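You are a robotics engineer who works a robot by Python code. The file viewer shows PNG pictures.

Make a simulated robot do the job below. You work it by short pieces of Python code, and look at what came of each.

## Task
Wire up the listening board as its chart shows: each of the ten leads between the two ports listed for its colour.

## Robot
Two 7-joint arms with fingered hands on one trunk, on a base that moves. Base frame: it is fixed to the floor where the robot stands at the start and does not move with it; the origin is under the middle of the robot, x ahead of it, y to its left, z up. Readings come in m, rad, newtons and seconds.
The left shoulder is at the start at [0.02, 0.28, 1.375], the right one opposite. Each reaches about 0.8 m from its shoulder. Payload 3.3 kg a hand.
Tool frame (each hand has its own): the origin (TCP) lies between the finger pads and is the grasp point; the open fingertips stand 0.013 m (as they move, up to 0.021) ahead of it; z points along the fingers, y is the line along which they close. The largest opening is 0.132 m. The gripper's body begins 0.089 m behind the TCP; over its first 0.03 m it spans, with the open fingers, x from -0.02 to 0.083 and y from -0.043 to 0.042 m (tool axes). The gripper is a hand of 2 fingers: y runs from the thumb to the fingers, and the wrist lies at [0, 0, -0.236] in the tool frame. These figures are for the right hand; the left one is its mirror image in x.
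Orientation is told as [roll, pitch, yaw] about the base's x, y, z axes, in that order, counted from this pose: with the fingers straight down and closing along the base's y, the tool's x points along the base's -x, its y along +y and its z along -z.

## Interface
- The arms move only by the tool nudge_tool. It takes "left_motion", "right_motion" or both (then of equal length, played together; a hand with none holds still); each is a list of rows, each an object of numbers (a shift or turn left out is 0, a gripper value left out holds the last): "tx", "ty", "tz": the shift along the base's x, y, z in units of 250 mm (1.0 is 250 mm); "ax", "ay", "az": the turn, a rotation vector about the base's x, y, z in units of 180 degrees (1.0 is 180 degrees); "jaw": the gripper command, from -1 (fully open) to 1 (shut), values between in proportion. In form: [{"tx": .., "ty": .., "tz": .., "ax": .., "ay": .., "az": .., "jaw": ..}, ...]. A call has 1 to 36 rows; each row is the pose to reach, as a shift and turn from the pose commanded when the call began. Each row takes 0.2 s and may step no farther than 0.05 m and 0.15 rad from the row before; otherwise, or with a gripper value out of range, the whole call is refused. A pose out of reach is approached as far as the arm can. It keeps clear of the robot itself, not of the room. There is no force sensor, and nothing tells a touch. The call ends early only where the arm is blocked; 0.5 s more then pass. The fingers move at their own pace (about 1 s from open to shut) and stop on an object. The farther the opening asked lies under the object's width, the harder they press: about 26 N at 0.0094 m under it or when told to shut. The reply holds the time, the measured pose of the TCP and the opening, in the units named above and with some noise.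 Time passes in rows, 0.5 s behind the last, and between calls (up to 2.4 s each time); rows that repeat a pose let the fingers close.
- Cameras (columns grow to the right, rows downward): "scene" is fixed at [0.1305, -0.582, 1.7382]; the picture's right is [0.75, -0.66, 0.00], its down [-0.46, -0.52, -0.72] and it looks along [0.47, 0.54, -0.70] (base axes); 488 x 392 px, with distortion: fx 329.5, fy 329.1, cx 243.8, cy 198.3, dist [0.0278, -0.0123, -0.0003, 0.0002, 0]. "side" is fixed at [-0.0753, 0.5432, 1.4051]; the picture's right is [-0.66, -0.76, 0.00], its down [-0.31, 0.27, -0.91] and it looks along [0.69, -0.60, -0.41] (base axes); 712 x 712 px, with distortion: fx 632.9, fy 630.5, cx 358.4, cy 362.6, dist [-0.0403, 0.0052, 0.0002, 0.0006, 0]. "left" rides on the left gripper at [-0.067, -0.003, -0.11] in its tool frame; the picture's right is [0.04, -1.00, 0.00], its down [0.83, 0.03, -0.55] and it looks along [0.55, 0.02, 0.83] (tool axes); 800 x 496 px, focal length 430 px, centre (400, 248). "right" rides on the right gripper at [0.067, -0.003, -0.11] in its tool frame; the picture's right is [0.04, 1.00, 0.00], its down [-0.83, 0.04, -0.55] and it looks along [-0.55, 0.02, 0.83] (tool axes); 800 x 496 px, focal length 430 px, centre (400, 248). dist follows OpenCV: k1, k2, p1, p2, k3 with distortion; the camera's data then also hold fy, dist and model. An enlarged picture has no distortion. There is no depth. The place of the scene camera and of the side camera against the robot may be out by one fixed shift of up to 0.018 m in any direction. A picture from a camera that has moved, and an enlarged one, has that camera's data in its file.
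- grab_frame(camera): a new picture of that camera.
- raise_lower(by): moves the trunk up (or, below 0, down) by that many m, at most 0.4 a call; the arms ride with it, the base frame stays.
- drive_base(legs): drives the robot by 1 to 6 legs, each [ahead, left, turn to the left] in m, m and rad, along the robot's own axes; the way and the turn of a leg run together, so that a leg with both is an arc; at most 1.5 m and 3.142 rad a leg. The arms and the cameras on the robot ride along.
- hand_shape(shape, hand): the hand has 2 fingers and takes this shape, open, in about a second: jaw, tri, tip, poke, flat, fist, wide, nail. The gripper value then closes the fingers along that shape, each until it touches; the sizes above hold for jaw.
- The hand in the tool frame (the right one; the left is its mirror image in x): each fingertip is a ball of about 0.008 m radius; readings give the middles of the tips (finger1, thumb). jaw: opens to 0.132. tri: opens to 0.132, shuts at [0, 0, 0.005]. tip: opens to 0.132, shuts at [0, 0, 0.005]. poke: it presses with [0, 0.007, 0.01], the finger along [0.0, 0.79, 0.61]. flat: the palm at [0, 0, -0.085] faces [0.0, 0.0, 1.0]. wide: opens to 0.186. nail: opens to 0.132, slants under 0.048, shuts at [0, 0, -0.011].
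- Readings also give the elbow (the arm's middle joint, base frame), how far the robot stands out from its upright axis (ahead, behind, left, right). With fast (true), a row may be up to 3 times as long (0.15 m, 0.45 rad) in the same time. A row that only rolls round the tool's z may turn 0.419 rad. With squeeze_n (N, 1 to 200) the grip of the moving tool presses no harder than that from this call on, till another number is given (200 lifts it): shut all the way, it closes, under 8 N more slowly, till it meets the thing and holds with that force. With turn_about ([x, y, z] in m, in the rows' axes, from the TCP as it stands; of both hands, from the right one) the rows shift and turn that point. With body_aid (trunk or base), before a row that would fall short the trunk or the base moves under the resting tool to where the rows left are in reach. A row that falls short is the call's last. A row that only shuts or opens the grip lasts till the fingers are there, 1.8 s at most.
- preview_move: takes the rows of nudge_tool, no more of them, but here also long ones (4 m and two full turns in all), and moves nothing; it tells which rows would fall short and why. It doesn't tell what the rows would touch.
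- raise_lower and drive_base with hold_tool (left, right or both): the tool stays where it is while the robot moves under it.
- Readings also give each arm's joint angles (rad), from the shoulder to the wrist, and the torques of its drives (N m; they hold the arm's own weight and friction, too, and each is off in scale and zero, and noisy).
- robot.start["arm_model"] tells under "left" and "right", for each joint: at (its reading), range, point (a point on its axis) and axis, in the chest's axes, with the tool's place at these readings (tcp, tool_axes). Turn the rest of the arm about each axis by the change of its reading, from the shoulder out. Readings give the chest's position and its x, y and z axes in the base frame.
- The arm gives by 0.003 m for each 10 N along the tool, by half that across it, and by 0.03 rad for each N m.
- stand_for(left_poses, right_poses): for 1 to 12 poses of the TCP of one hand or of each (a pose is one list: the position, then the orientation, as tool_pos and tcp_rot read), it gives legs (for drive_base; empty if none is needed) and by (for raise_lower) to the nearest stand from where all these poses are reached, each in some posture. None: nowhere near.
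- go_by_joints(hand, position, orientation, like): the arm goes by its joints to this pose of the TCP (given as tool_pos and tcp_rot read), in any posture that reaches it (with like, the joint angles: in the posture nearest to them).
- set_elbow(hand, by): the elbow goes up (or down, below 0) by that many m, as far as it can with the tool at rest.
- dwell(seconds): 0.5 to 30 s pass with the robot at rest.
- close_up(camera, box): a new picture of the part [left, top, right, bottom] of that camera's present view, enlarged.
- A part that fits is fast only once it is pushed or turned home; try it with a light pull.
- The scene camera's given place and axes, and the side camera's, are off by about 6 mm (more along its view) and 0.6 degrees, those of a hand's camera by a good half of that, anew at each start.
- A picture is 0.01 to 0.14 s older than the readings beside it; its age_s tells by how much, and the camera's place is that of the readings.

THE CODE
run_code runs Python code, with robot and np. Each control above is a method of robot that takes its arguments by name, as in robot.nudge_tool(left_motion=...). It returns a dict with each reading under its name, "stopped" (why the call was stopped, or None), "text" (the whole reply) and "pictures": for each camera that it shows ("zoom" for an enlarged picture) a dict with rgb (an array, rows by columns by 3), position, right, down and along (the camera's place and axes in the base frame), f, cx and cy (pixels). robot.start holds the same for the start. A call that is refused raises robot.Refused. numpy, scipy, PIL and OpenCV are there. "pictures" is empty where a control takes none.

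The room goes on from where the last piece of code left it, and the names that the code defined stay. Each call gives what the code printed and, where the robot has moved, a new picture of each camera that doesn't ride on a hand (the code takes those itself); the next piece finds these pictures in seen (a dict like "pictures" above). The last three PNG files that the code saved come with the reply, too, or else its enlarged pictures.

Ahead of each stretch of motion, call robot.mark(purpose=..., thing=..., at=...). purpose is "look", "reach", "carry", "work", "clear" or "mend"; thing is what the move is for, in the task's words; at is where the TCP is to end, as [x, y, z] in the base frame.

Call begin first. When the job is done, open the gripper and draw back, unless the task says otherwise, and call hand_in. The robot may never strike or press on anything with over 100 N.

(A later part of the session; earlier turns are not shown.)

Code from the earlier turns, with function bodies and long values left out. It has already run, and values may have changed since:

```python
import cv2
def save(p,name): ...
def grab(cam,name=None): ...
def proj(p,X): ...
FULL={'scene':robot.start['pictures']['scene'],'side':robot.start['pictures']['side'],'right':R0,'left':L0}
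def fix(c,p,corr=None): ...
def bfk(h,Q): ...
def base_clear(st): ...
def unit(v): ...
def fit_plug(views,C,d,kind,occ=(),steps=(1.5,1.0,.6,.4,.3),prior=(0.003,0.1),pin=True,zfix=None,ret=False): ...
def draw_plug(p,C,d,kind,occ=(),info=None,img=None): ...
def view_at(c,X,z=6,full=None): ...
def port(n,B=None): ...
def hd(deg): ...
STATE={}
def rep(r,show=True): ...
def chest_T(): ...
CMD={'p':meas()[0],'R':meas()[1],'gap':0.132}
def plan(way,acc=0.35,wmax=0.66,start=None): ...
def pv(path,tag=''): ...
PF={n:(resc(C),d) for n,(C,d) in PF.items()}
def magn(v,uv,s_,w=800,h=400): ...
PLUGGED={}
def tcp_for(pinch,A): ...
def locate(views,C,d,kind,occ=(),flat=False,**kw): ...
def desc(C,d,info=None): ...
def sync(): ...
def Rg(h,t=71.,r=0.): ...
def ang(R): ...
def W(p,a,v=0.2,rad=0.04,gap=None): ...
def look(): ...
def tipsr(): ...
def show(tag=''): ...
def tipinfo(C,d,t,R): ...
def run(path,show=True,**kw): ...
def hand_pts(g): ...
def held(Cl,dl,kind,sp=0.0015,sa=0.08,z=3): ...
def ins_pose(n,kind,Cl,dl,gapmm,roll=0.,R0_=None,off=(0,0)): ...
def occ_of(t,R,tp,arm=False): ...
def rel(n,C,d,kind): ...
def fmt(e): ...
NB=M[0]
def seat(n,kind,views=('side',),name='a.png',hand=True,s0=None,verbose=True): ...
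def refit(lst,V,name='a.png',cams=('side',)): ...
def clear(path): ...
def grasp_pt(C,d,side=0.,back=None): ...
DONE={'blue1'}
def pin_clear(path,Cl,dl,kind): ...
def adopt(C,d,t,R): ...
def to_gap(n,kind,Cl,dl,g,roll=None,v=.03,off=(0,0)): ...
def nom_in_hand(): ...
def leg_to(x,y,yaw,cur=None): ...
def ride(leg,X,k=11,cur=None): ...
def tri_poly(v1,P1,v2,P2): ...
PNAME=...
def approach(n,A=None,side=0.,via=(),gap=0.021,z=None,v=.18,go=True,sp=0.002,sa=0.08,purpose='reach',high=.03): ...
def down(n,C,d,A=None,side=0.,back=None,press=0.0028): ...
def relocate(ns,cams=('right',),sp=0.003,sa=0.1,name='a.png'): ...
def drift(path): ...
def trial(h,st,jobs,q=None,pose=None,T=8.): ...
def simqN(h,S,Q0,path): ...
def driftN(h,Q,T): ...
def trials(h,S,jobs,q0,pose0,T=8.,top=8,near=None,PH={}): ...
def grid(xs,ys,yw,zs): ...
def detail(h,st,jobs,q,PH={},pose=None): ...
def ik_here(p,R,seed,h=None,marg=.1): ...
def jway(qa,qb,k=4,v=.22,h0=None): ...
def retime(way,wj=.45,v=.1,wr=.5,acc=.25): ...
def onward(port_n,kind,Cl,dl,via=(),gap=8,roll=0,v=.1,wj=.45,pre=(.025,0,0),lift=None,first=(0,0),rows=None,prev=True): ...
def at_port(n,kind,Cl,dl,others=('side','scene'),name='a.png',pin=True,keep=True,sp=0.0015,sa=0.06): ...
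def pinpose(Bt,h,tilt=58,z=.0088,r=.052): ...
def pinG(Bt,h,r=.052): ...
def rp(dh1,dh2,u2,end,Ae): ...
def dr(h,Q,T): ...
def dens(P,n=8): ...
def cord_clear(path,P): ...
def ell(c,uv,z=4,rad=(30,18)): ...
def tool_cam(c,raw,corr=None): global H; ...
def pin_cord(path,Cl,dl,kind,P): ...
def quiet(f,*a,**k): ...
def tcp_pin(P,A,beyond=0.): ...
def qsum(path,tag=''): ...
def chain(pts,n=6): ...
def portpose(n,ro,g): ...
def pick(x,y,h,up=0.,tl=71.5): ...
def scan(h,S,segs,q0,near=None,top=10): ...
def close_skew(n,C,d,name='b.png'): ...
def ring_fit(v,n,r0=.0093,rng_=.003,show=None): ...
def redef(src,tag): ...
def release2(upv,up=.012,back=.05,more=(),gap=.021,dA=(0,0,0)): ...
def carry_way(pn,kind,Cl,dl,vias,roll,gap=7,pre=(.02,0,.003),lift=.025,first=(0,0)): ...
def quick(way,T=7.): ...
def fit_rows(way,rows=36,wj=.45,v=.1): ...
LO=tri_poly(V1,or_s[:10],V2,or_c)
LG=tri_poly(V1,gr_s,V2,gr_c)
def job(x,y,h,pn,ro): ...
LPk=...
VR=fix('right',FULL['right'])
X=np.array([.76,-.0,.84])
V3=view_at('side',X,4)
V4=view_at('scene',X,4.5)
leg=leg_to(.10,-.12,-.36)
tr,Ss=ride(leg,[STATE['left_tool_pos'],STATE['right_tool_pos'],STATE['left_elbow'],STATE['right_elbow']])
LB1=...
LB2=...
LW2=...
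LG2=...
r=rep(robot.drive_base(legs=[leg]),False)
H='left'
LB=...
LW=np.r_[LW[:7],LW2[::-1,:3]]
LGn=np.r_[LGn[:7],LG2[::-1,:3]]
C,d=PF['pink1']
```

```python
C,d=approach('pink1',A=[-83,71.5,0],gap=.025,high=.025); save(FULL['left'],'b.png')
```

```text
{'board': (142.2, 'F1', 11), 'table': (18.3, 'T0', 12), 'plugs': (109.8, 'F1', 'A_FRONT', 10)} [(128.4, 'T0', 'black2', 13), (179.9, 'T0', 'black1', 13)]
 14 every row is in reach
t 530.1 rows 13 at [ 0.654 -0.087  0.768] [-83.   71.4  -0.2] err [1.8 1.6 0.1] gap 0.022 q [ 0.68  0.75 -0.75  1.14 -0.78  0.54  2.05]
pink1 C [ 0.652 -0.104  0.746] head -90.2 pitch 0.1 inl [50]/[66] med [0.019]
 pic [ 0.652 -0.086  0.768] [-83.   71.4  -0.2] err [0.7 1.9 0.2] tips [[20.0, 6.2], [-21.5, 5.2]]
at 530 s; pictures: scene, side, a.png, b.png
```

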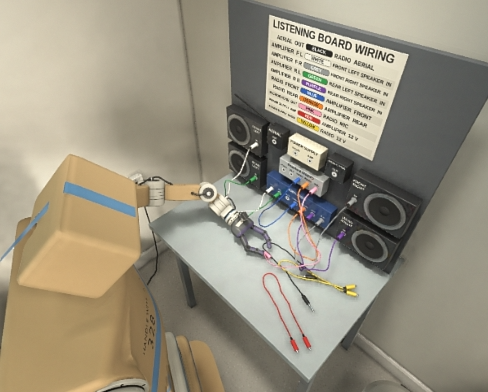

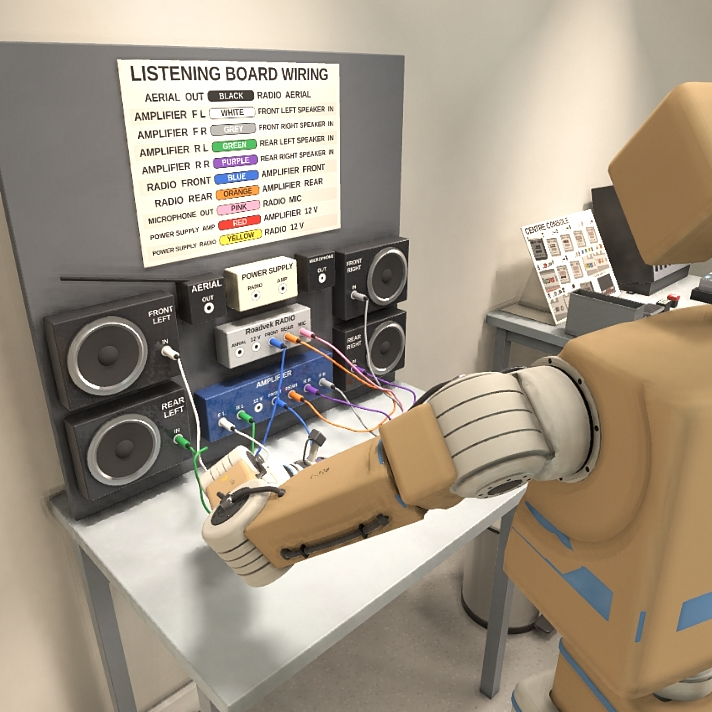

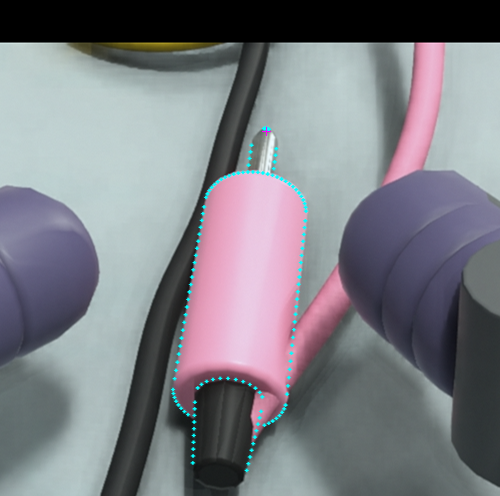

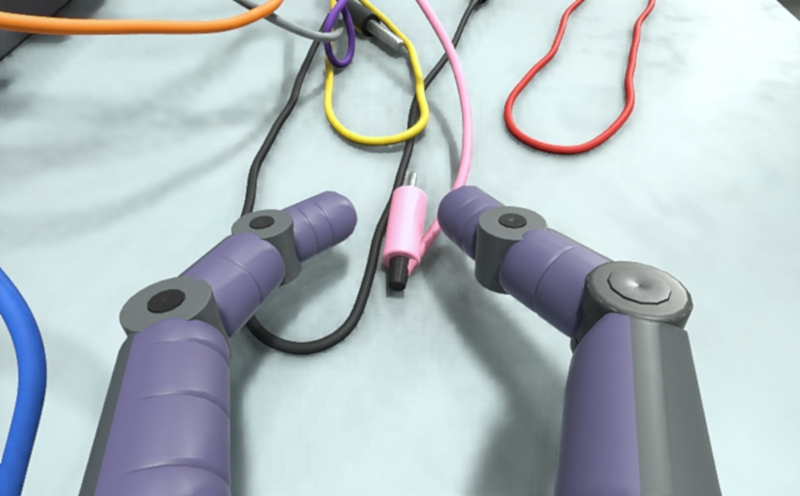

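```python
C1,d1,up=down('pink1',C,d,A=[-84,72,0],back=.0085)
```

```text
t 531.4 rows 4 at [ 0.651 -0.091  0.75 ] [-84.1  72.4   0.1] err [-0.8 -0.7  3.6] gap 0.0239 q [ 0.72  0.7  -0.82  1.   -0.77  0.62  1.98]
down C [ 0.652 -0.104  0.746] head -91.1 pitch 0.1 inl [32]/[35] med [0.026]
tip along -8.7 radial 17.7 up 2.4; tip along -4.1 radial 23.2 up 1.4; 
pad above axis 1.9 pad above table by pose 7.9 8.8
at 531 s; pictures: scene, side, b.png
```

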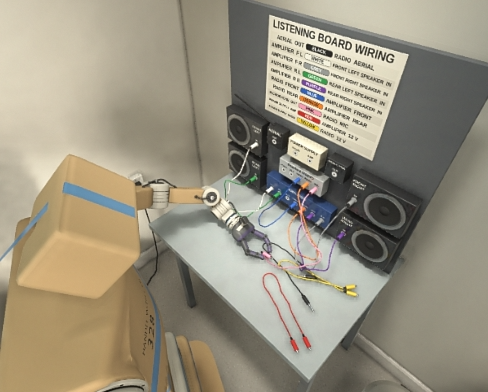

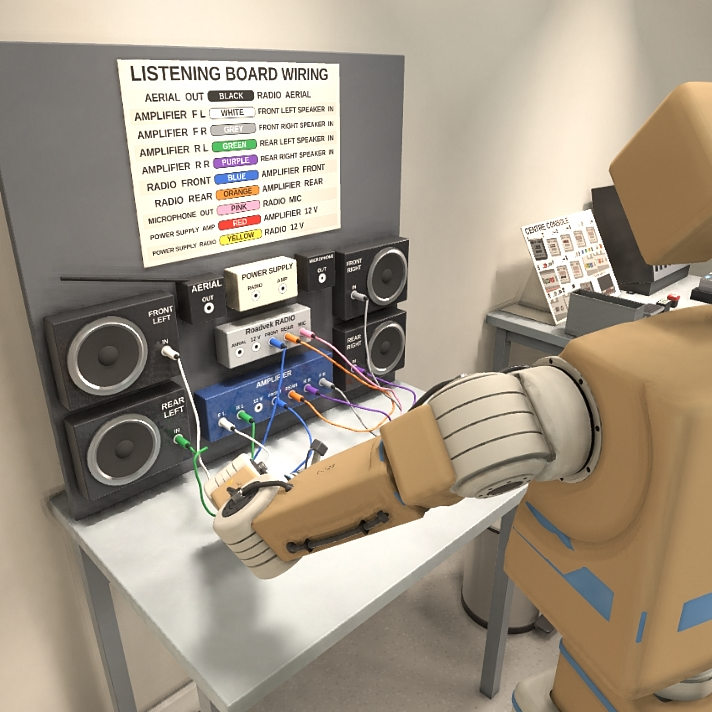

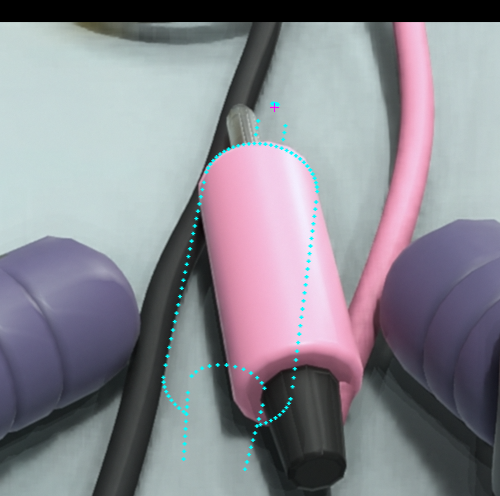

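```python
p,t,R=look(); FULL['scene']=grab('scene'); occ=occ_of(t,R,tipsr()); v=view_at(H,C1,2.7); w=view_at('scene',C1,6)
Cg=C1+[-.004,0,0]; C2,d2,info=locate([v],Cg,hd(-73),'small',occ,sp=.002,sa=.1,flat=True); C2,d2,info=fit_plug([v,w],C2,d2,'small',occ,steps=(.5,.4,.3,.3),prior=(0.002,0.05)); print(desc(C2,d2,info)); tipinfo(C2,d2,t,R)
save(draw_plug(v,C2,d2,'small',occ),'a.png'); m=magn(w,proj(w,C2),2.5,700,600); save(draw_plug(m,C2,d2,'small',occ),'b.png')
```

```text
C [ 0.649 -0.103  0.747] head -76.2 pitch -0.1 inl [79, 23]/[92, 66] med [0.035, 0.233]
tip along -2.1 radial 22.2 up 1.0; tip along -8.1 radial 18.3 up -0.1;
at 531 s; pictures: a.png, b.png
```

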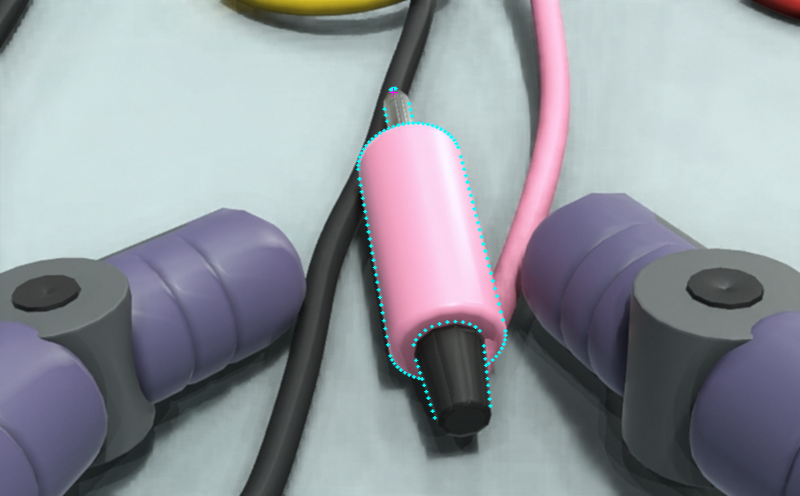

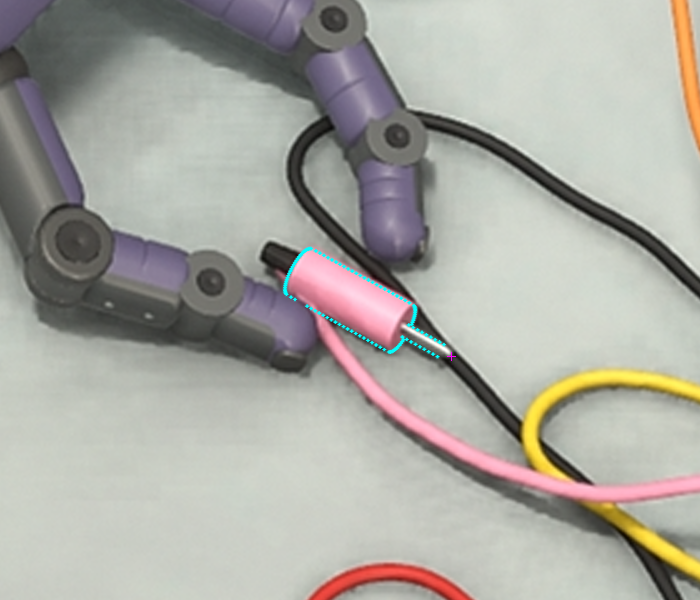

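```python
Cl,dl=close_skew('pink1',C2+[.002,0,0],d2,name='a.png'); print(Cl*1000,dl,STATE['left_finger_gap'])
FULL['scene']=grab('scene'); w=view_at('scene',C2,6); save(magn(w,proj(w,C2),2.5,700,600),'b.png')
```

```text
t 532.3 rows 2 at [ 0.651 -0.091  0.75 ] [-84.3  72.4  -0.1] err [-1.2 -0.4  3. ] gap 0.0065 q [ 0.72  0.7  -0.82  1.   -0.78  0.63  1.98]
held C [ 0.654 -0.108  0.746] head -77.4 pitch -0.5 inl [42]/[45] med [0.014]
tip along -8.5 radial 13.0 up 1.1; tip along -12.1 radial 15.3 up 1.2; 
[-2.243  1.3   15.774] [-0.292  0.119  0.949] 0.0065
at 532 s; pictures: scene, side, a.png, b.png
```

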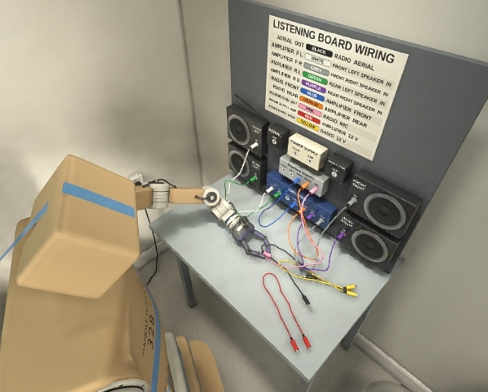

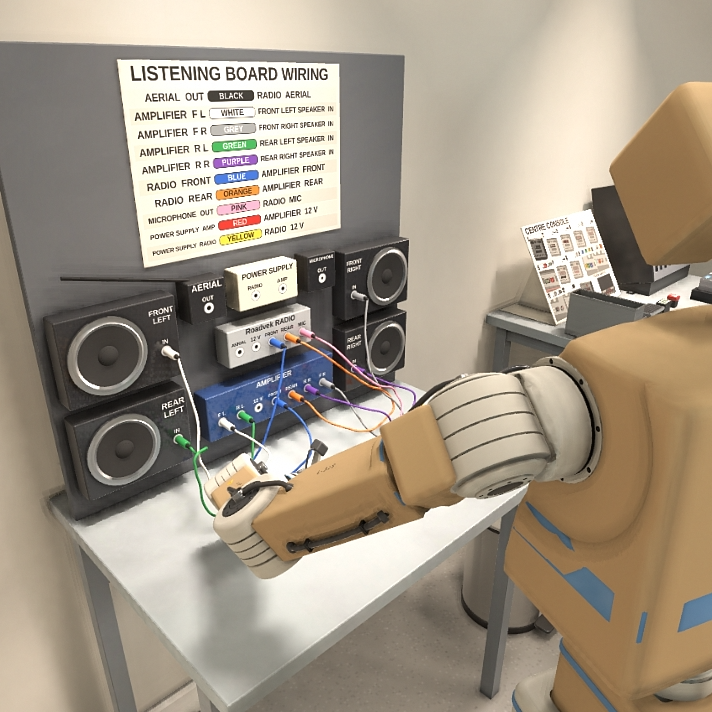

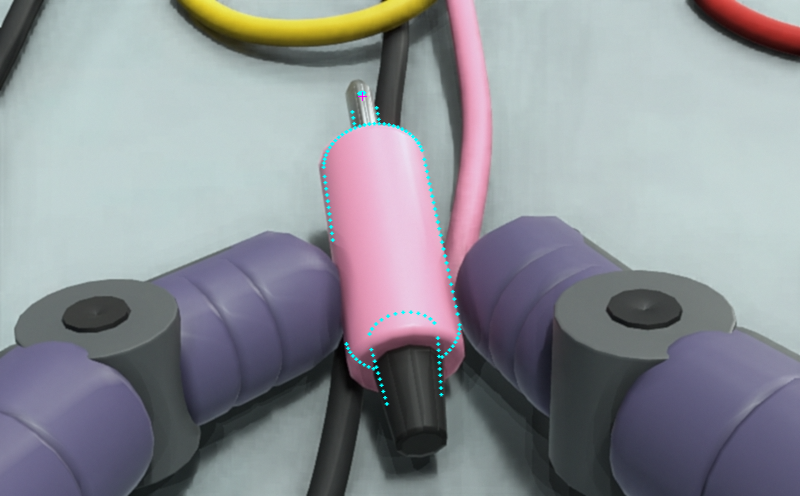

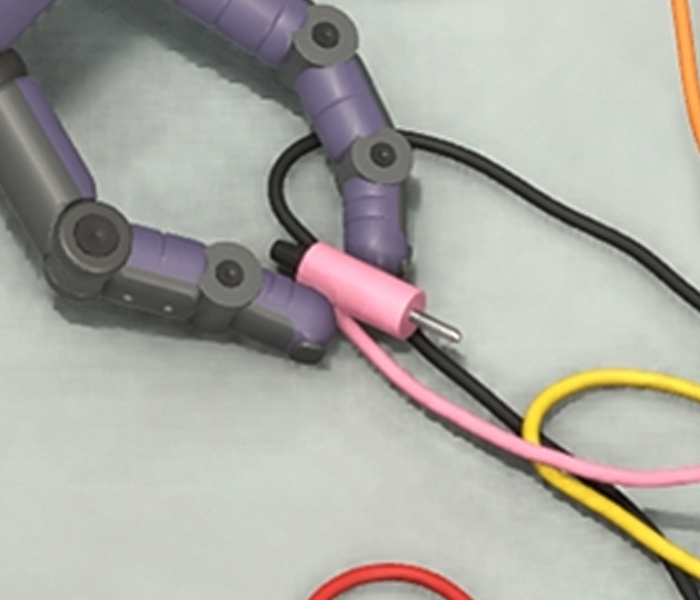

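```python
p,t,R=look(); FULL['scene']=grab('scene'); occ=occ_of(t,R,tipsr()); Cg=t+R@Cl; v=view_at(H,Cg,2.7); w=view_at('scene',Cg,6)
best=[]
for dz in (.003,.006,.009):
    u=unit(v['position']-Cg); C0=Cg+u*dz/u[2]-.001*hd(-77)
    Ca,da,info=locate([v],C0,hd(-76),'small',occ,sp=.0015,sa=.08); Ca,da,info=fit_plug([v,w],Ca,da,'small',occ,steps=(.5,.4,.3,.3),prior=(0.003,0.1)); print(desc(Ca,da,info)); tipinfo(Ca,da,t,R); best.append((sum(info['inl']),Ca,da))
_,Ca,da=max(best,key=lambda z:z[0])
save(draw_plug(v,Ca,da,'small',occ),'a.png'); m=magn(w,proj(w,Ca),2.5,700,600); save(draw_plug(m,Ca,da,'small',occ),'b.png'); print(np.array(tipsr())*1000,STATE['left_finger_gap'])
```

```text
C [ 0.653 -0.103  0.749] head -76.6 pitch 6.1 inl [97, 11]/[98, 63] med [0.026, 0.302]
tip along -3.8 radial 12.7 up -1.0; tip along -7.7 radial 15.5 up -0.4; 
C [ 0.653 -0.103  0.749] head -76.6 pitch 6.0 inl [97, 12]/[99, 61] med [0.027, 0.31]
tip along -3.7 radial 12.7 up -1.0; tip along -7.7 radial 15.5 up -0.5; 
C [ 0.653 -0.103  0.749] head -76.6 pitch 6.1 inl [98, 12]/[99, 58] med [0.027, 0.322]
tip along -3.8 radial 12.7 up -0.9; tip along -7.7 radial 15.5 up -0.4; 
[[ -0.4  13.1   5.9]
 [ -0.4 -15.3   5.7]] 0.0065
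at 532 s; pictures: a.png, b.png
```

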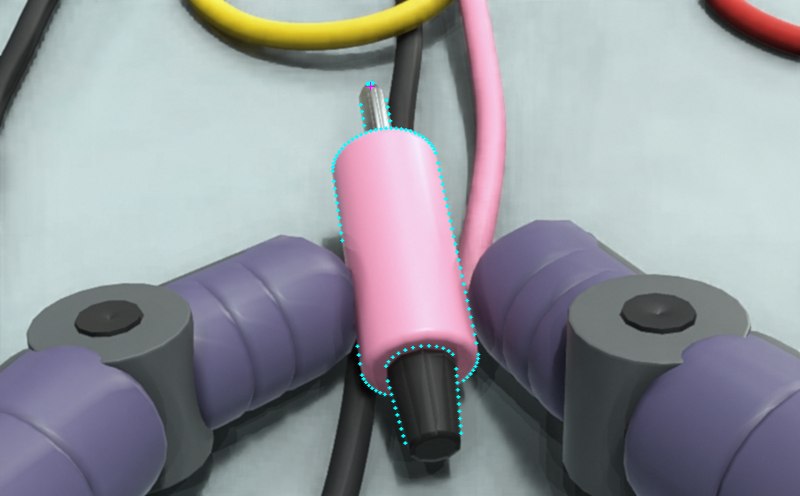

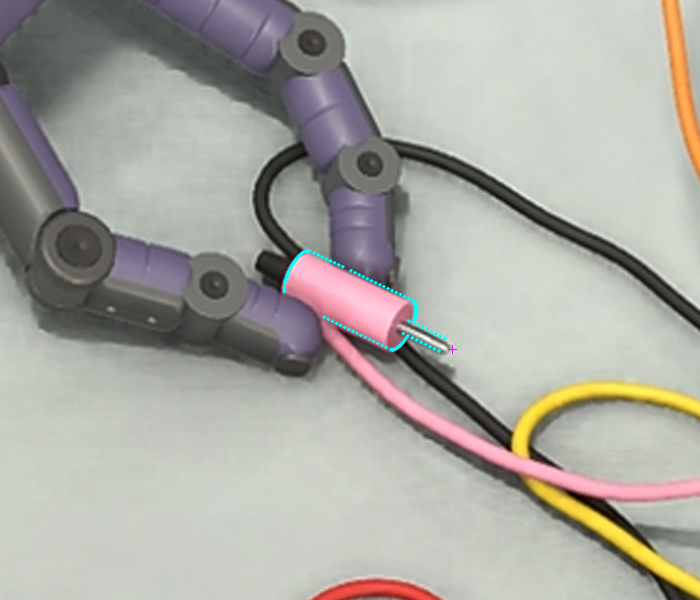

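```python
A0=ang(CMD['R']); path=plan([W(CMD['p']+[0,0,.008],A0,v=.02,rad=.002),W(CMD['p']+[-.004,0,.03],A0,v=.05)])
robot.mark(purpose='carry',thing='pink lead to port '+PNAME['MIC'],at=[float(x) for x in port('MIC')-.025*NB]); run(path)
Cl,dl,t,R,im=held((Ca-t)@R,unit(np.array([-.39,.03,.92])),'small',sp=.002,sa=.12); save(im,'a.png'); print(Cl*1000,dl)
FULL['scene']=grab('scene'); w=view_at('scene',t,6); save(magn(w,proj(w,t),2,700,600),'b.png'); save(FULL['left'],'c.png')
```

```text
t 533.7 rows 5 at [ 0.648 -0.091  0.776] [-84.   71.9   0.1] err [ 0.1 -0.1 -0.8] gap 0.0054 q [ 0.68  0.76 -0.73  1.18 -0.79  0.53  2.06]
C [ 0.656 -0.1    0.778] head -82.7 pitch 5.2 inl [76]/[79] med [0.029] {0: 0.02, 1: 0.0, 2: -0.01, 3: 0.1, 4: -0.02, 5: 0.0}
tip along -5.1 radial 12.8 up -1.7; tip along -5.4 radial 13.1 up -2.6; 
[-4.121  6.368  8.878] [-0.393  0.023  0.919]
at 534 s; pictures: scene, side, a.png, b.png, c.png
```

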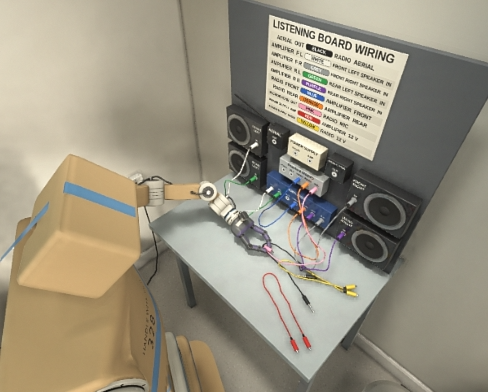

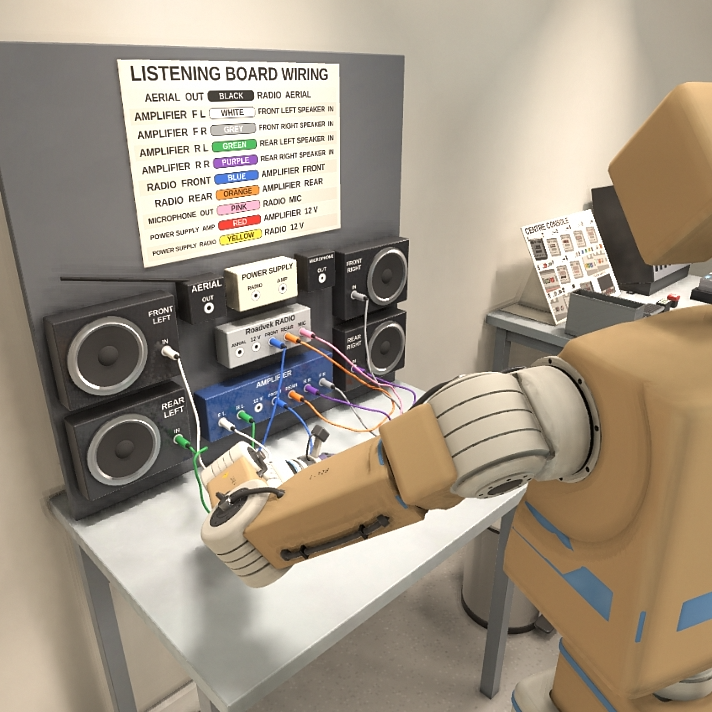

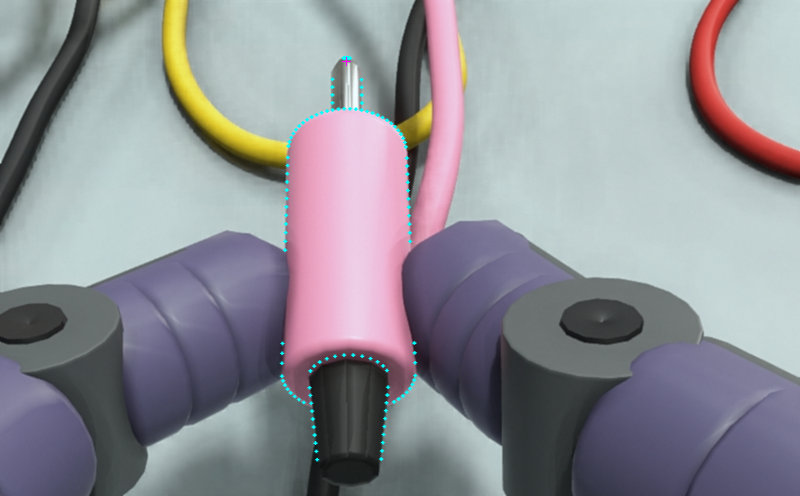

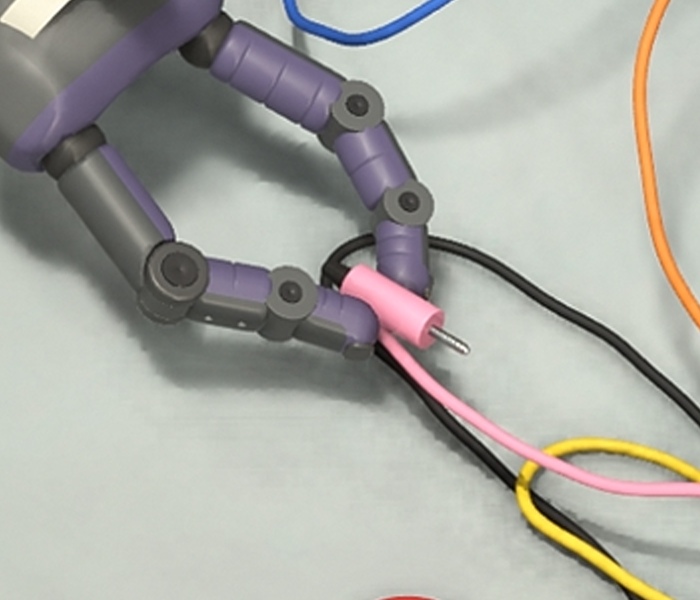

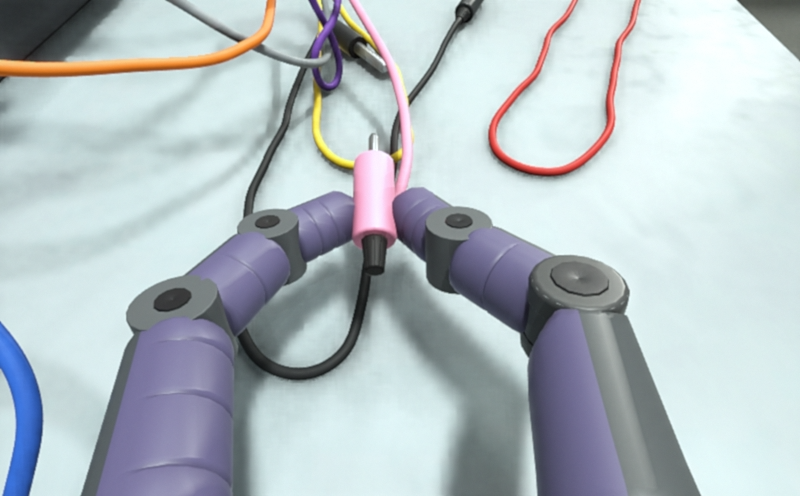

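```python
print(np.array(tipsr())*1000, ang(CMD['R']))
dl0=unit(np.array([dl[0],0,dl[2]])); Cl0=Cl.copy(); Cl0[1]=.004
res=[]
for roll in (0,-15,-30):
  for v1 in [((.635,-.10,.89),[-62,72,0]),((.635,-.10,.89),[-62,80,-10]),((.64,-.10,.90),[-50,72,0])]:
    for v2 in [((.72,-.16,1.05),[-15,72,roll*.8]),((.72,-.16,1.05),[-25,78,roll*.8]),((.72,-.16,1.05),[-8,78,roll*.8])]:
        way=carry_way('MIC','small',Cl0,dl0,[v1,v2],roll,gap=8,pre=(.02,0,.003),lift=None)
        D,mg,e,T,path=quick(way); res.append((roll,v1,v2,D,mg,e,T)); print(roll,v1[1],v2[1],np.round(D,3),round(mg,2),round(e*1000,1),round(T,1))
```

```text
[[-0.4 18.9  4.6]
 [ 0.3 -6.6  5.2]] [-84.  72.   0.]
0 [-62, 72, 0] [-15, 72, 0.0] [0.175 0.155] 0.03 0.1 8.0
0 [-62, 72, 0] [-25, 78, 0.0] [0.102 0.192] 0.28 0.2 8.1
0 [-62, 72, 0] [-8, 78, 0.0] [-0.137  0.266] 0.35 0.2 11.2
0 [-62, 80, -10] [-15, 72, 0.0] [0.149 0.197] 0.21 0.3 8.4
0 [-62, 80, -10] [-25, 78, 0.0] [0.113 0.212] 0.36 0.3 8.5
0 [-62, 80, -10] [-8, 78, 0.0] [-0.189  0.395] 0.03 0.2 11.6
0 [-50, 72, 0] [-15, 72, 0.0] [0.174 0.173] 0.05 0.1 8.2
0 [-50, 72, 0] [-25, 78, 0.0] [0.119 0.199] 0.35 0.1 8.3
0 [-50, 72, 0] [-8, 78, 0.0] [-0.184  0.275] 0.12 0.4 12.3
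-15 [-62, 72, 0] [-15, 72, -12.0] [0.126 0.147] 0.03 0.2 8.0
-15 [-62, 72, 0] [-25, 78, -12.0] [0.095 0.168] 0.1 0.2 7.5
-15 [-62, 72, 0] [-8, 78, -12.0] [-0.102  0.236] 0.27 0.1 10.5
-15 [-62, 80, -10] [-15, 72, -12.0] [0.155 0.167] 0.03 0.2 7.9
-15 [-62, 80, -10] [-25, 78, -12.0] [0.114 0.184] 0.21 0.2 7.9
-15 [-62, 80, -10] [-8, 78, -12.0] [-0.181  0.368] 0.03 0.4 11.1
-15 [-50, 72, 0] [-15, 72, -12.0] [0.155 0.153] 0.03 0.1 7.9
-15 [-50, 72, 0] [-25, 78, -12.0] [0.114 0.173] 0.15 0.2 7.8
-15 [-50, 72, 0] [-8, 78, -12.0] [-0.125  0.247] 0.28 0.2 11.3
-30 [-62, 72, 0] [-15, 72, -24.0] [0.077 0.153] 0.03 0.2 8.5
-30 [-62, 72, 0] [-25, 78, -24.0] [0.074 0.154] 0.03 0.1 7.5
-30 [-62, 72, 0] [-8, 78, -24.0] [-0.078  0.213] 0.18 0.2 10.2
-30 [-62, 80, -10] [-15, 72, -24.0] [0.123 0.157] 0.03 0.1 7.8
-30 [-62, 80, -10] [-25, 78, -24.0] [0.102 0.163] 0.03 0.2 7.4
-30 [-62, 80, -10] [-8, 78, -24.0] [-0.129  0.306] 0.03 0.1 10.1
-30 [-50, 72, 0] [-15, 72, -24.0] [0.113 0.149] 0.03 0.3 8.1
-30 [-50, 72, 0] [-25, 78, -24.0] [0.097 0.156] 0.03 0.1 7.4
-30 [-50, 72, 0] [-8, 78, -24.0] [-0.085  0.225] 0.3 0.3 10.7
at 534 s; pictures: none, as the robot has not moved
```

```python
way=carry_way('MIC','small',Cl0,dl0,[((.635,-.10,.89),[-62,72,0]),((.72,-.16,1.05),[-24,78,0])],0,gap=8,pre=(.02,0,.003),lift=None)
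path=fit_rows(way); pe,Re=ins_pose('MIC','small',Cl0,dl0,-14,R0_=path[-1][1]); full=path+[(pe,Re,.013),(pe,Re,.021)]
print(len(path),drift(path),clear(full),'pin',pin_clear(path,Cl0,dl0,'small')); print([cord_clear(full,L)[:3] for L in (LW,LGn,LB,LO[:,:3],LG[:,:3],LPk[:5])]); print(ang(path[-1][1]))
pe,Re=ins_pose('MIC','small',Cl0,dl0,-21,R0_=path[-1][1]); ok=pv(path[1::2]+[path[-1],(pe,Re,0.0)])
```

```text
36 (0.101, 0.2, array([ 1.37,  0.1 , -1.  ,  1.19,  0.03, -1.52,  2.66])) {'board': (11.9, 'T0', 36), 'table': (31.9, 'T0', 0), 'plugs': (63.0, 'T1', 'S_FR', 37)} pin (6.3, 35)
[(32.7, 'wrist', 0), (32.8, 'wrist', 0), (24.6, 'F1', 0), (78.0, 'F0', 16), (68.1, 'T1', 37), (61.9, 'F0', 15)]
[ 3.534 66.823  0.   ]
 20 every row is in reach
at 534 s; pictures: scene, side
```

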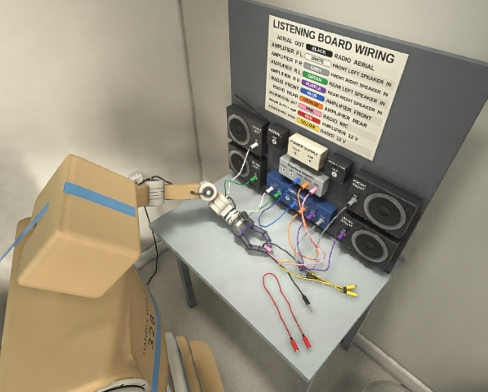

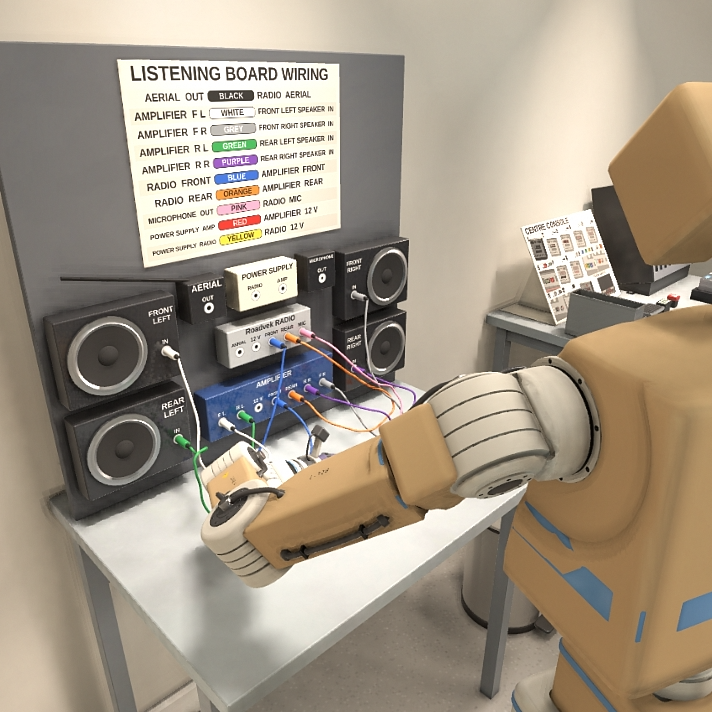

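```python
robot.mark(purpose='carry',thing='pink lead to port '+PNAME['MIC'],at=[float(x) for x in ins_pose('MIC','small',Cl0,dl0,-14,R0_=path[-1][1])[0]]); run(path)
for c in ('side','scene'): FULL[c]=grab(c)
tt=np.array(tipsr()); print(tt*1000); Cl0[1]=tt[:,1].mean()
C,d,t2,R2,e1=at_port('MIC','small',Cl0,dl0,sa=.1,sp=.002,others=('scene',)); save(FULL['left'],'b.png')
```

```text
t 542.1 rows 36 at [ 0.807 -0.181  1.062] [ 3.6 67.   0.3] err [-0.5  0.1 -0.6] gap 0.0057 q [ 1.37  0.11 -1.    1.23  0.01 -1.54  2.67]
[[-0.4 18.9  4.6]
 [-0.2 -4.8  4. ]]
ports ['R_12', 'P_AMP', 'MIC'] cam shift [-0.4 -0.7 -0.7 -1.2 -0.8  0. ] rms 0.3
hand only: gap 7.8 left 1.42 up 1.03 yaw -1.4 pitch 3.0 [71] [74]
joint:     gap 8.7 left 1.51 up 0.95 yaw -1.0 pitch 0.5 [74, 55] [76, 101] [0.03, 0.103] | others [(127, [9.1, 1.8, 1.8]), (125, [9.1, 1.8, 1.9])]
tip along -5.7 radial 12.8 up -3.1; tip along -5.8 radial 11.7 up -3.2;
at 542 s; pictures: scene, side, a.png, b.png
```

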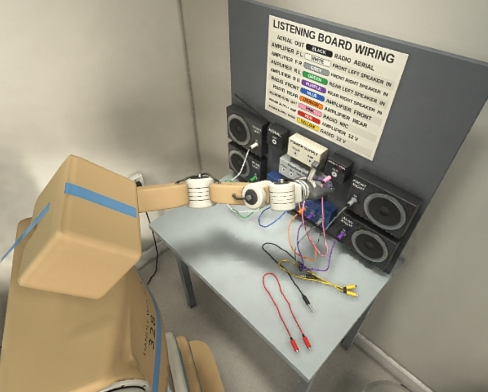

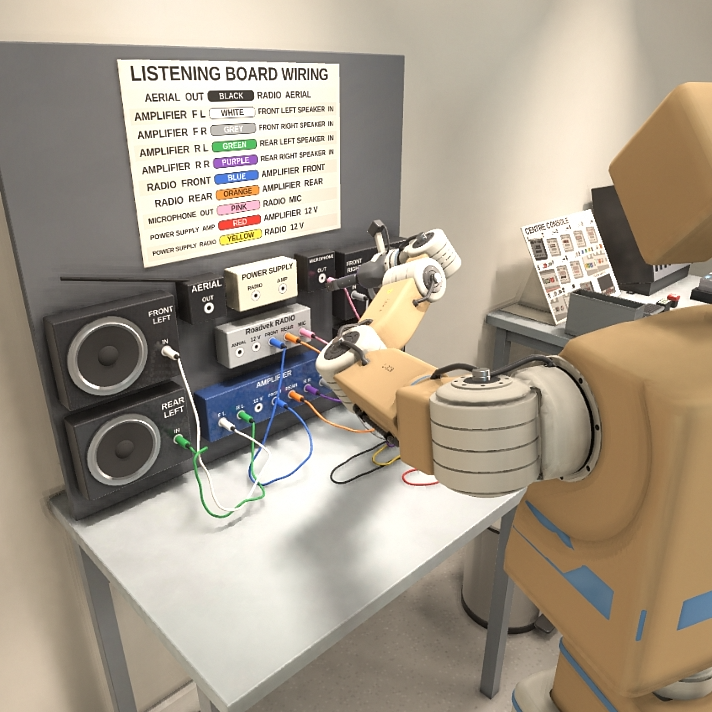

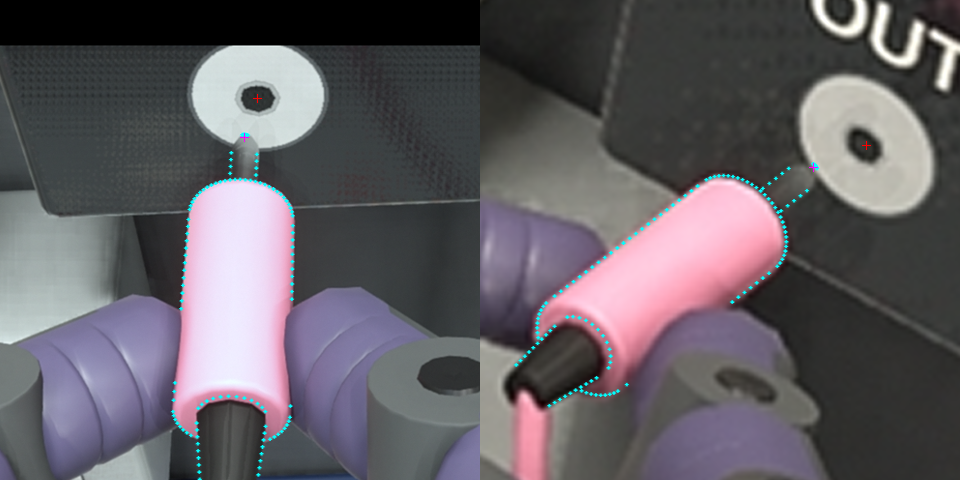

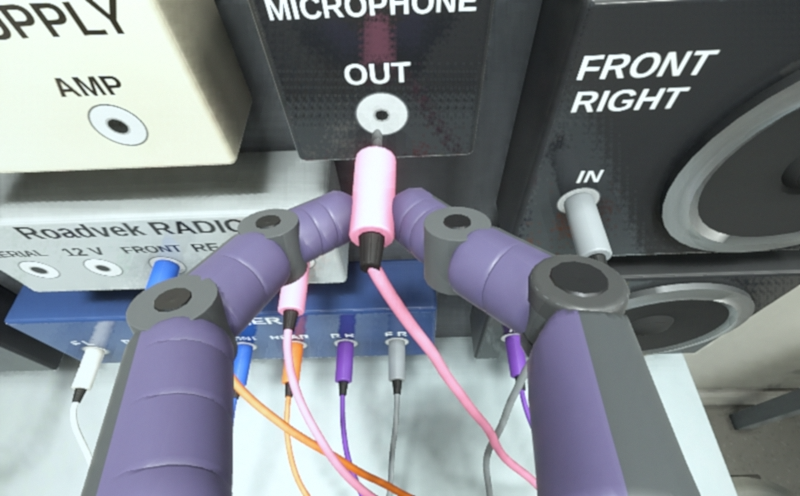

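```python
Cl,dl=adopt(C,d,t2,R2); to_gap('MIC','small',Cl,dl,2.5)
for c in ('side','scene'): FULL[c]=grab(c)
C,d,t2,R2,e1=at_port('MIC','small',Cl,dl,name='b.png',others=('side','scene'),sp=0.001,sa=0.04); print(np.array(tipsr())*1000)
```

```text
{'board': (28.0, 'T0', 1), 'table': (311.0, 'T0', 1), 'plugs': (64.7, 'T0', 'S_FR', 1)}
t 542.7 rows 2 at [ 0.812 -0.185  1.062] [ 4.6 66.6  0.2] err [-1.1 -1.2  0.7] gap 0.0057 q [ 1.39  0.09 -1.    1.16  0.02 -1.52  2.68]
ports ['P_AMP', 'MIC'] cam shift [ 0.7 -0.3  0.6 -0.6 -0.2  0.4] rms 0.1
hand only: gap 3.2 left -0.81 up 0.63 yaw -0.4 pitch 0.1 [90] [93]
joint:     gap 3.2 left -0.76 up 0.70 yaw -0.4 pitch 0.1 [81, 4, 40] [85, 20, 75] [0.033, 0.341, 0.11] | others [(123, [3.2, 0.7, 0.1]), (102, [2.9, 0.1, -0.5])]
tip along -5.4 radial 13.0 up -3.6; tip along -5.4 radial 11.8 up -3.6; 
[[-0.4 18.9  4.6]
 [-0.2 -4.8  4. ]]
at 543 s; pictures: scene, side, b.png
```

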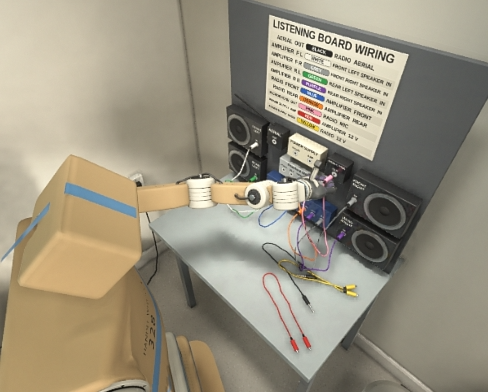

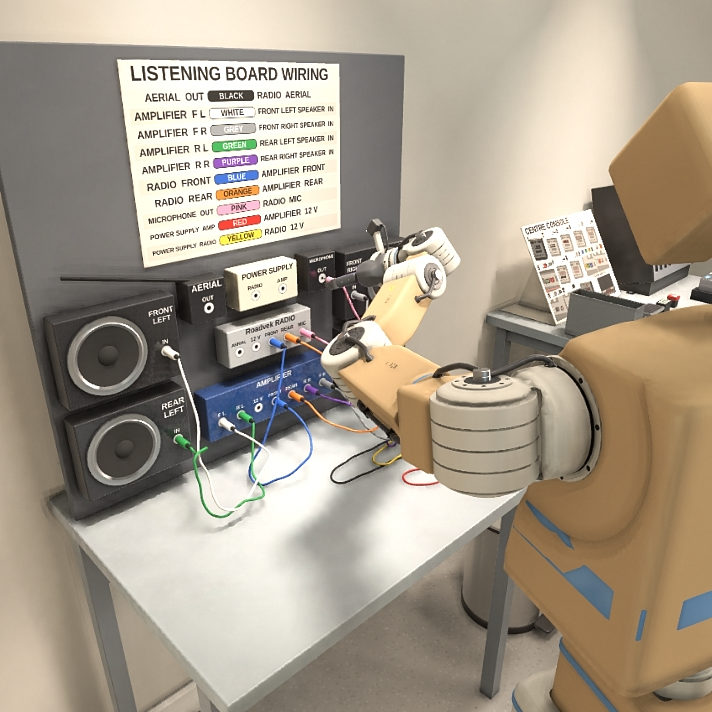

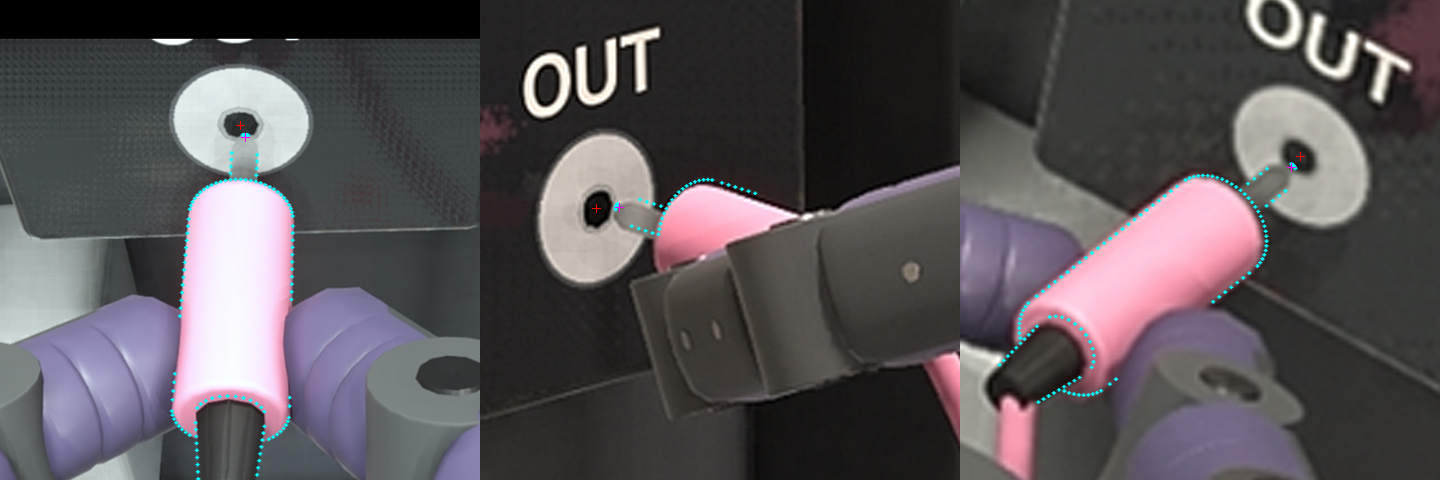

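```python
u=unit(C-fix(H,FULL[H])['position']); Cc=C+u*0.00045/abs(u[2]); print(fmt(rel('MIC',Cc,d,'small')))
Cl,dl=adopt(Cc,d,t2,R2); R0=CMD['R']
def push_b(n,kind,Cl,dl,depth,bias=0.,v=.035,d0=4):
    R0=CMD['R']; gnow=rel(n,CMD['p']+R0@Cl,R0@dl,kind)[0]
    pb,Rb=ins_pose(n,kind,Cl,dl,-depth,R0_=R0,off=(0,bias)); A=ang(Rb); pa,Ra=ins_pose(n,kind,Cl,dl,max(gnow*.5,min(gnow,.8)),R0_=R0); path=[(pa,Ra,0.0)]; st=dict(p=pa,R=Ra,gap=0.0)
    pm,_=ins_pose(n,kind,Cl,dl,-2,R0_=R0); pn_,_=ins_pose(n,kind,Cl,dl,-d0-4,R0_=R0,off=(0,bias*.7))
    path+=plan([W(pm,A,v=.014,rad=.0005),W(pn_,A,v=v,rad=.002),W(pb,A,v=v)],start=st); print(clear(path)); run(path); return pb
robot.mark(purpose='work',thing='push pink plug into its port',at=[float(x) for x in ins_pose('MIC','small',Cl,dl,-14,R0_=R2)[0]])
push_b('MIC','small',Cl,dl,14+6,bias=.8); seat('MIC','small',views=('side','scene')); show()
```

```text
gap 2.9 left -0.71 up 0.25 yaw -0.4 pitch 0.1
{'board': (5.5, 'T0', 4), 'table': (311.1, 'T0', 0), 'plugs': (61.0, 'T1', 'S_FR', 4)}
t 544.2 rows 5 at [ 0.831 -0.183  1.061] [ 5.  66.2  0.1] err [-4.1 -0.3 -0.8] gap 0.0065 q [ 1.41  0.05 -0.98  1.03  0.02 -1.44  2.66]
MIC stands out by mm [-0.6, -0.7, -0.5]
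 pic [ 0.832 -0.183  1.06 ] [ 4.9 66.2  0.2] err [-3.7 -1.  -1.4] tips [[17.2, 5.5], [-4.1, 3.4]]
at 544 s; pictures: scene, side, a.png
```

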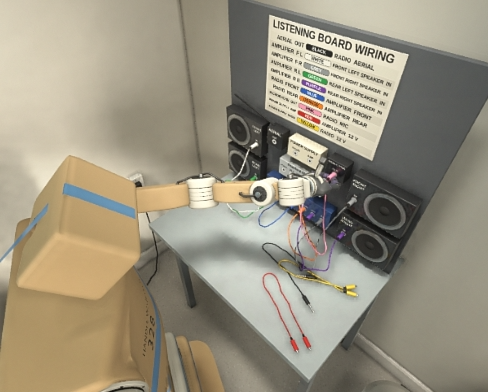

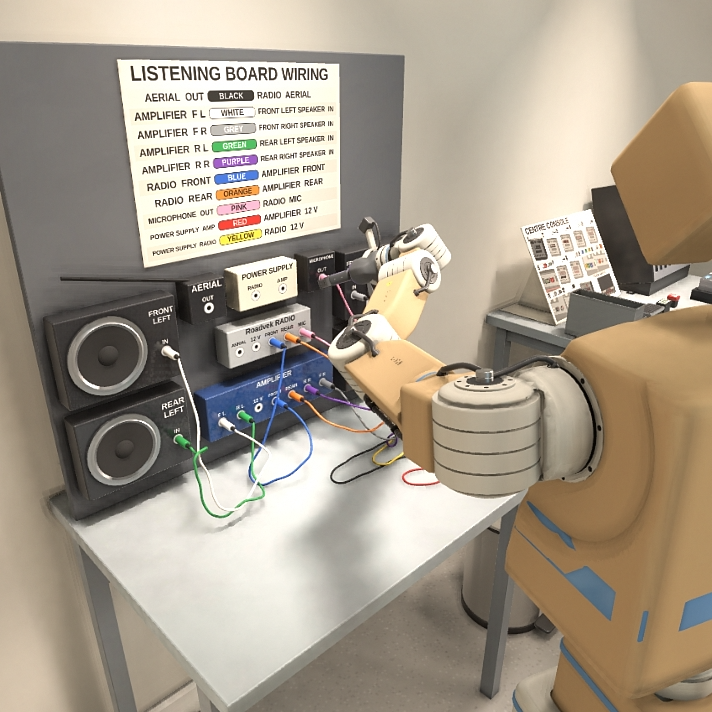

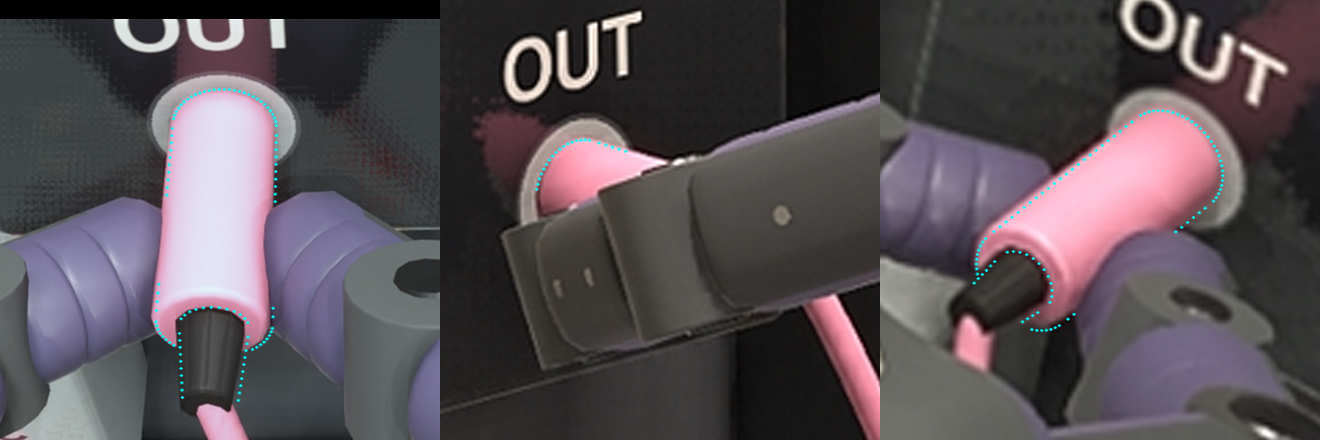

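```python
PLUGGED['MIC']='pink'; DONE.add('pink1')
for c in ('side','scene'): FULL[c]=grab(c)
X=np.array([.68,-.22,.77]); V2=view_at('scene',X,3.5); save(cv2.resize(np.ascontiguousarray(V2['rgb']),None,fx=2.4,fy=2.4,interpolation=cv2.INTER_CUBIC),'b.png')
FULL['right']=grab('right'); save(FULL['right'],'a.png')
```

```text
at 544 s; pictures: b.png, a.png
```

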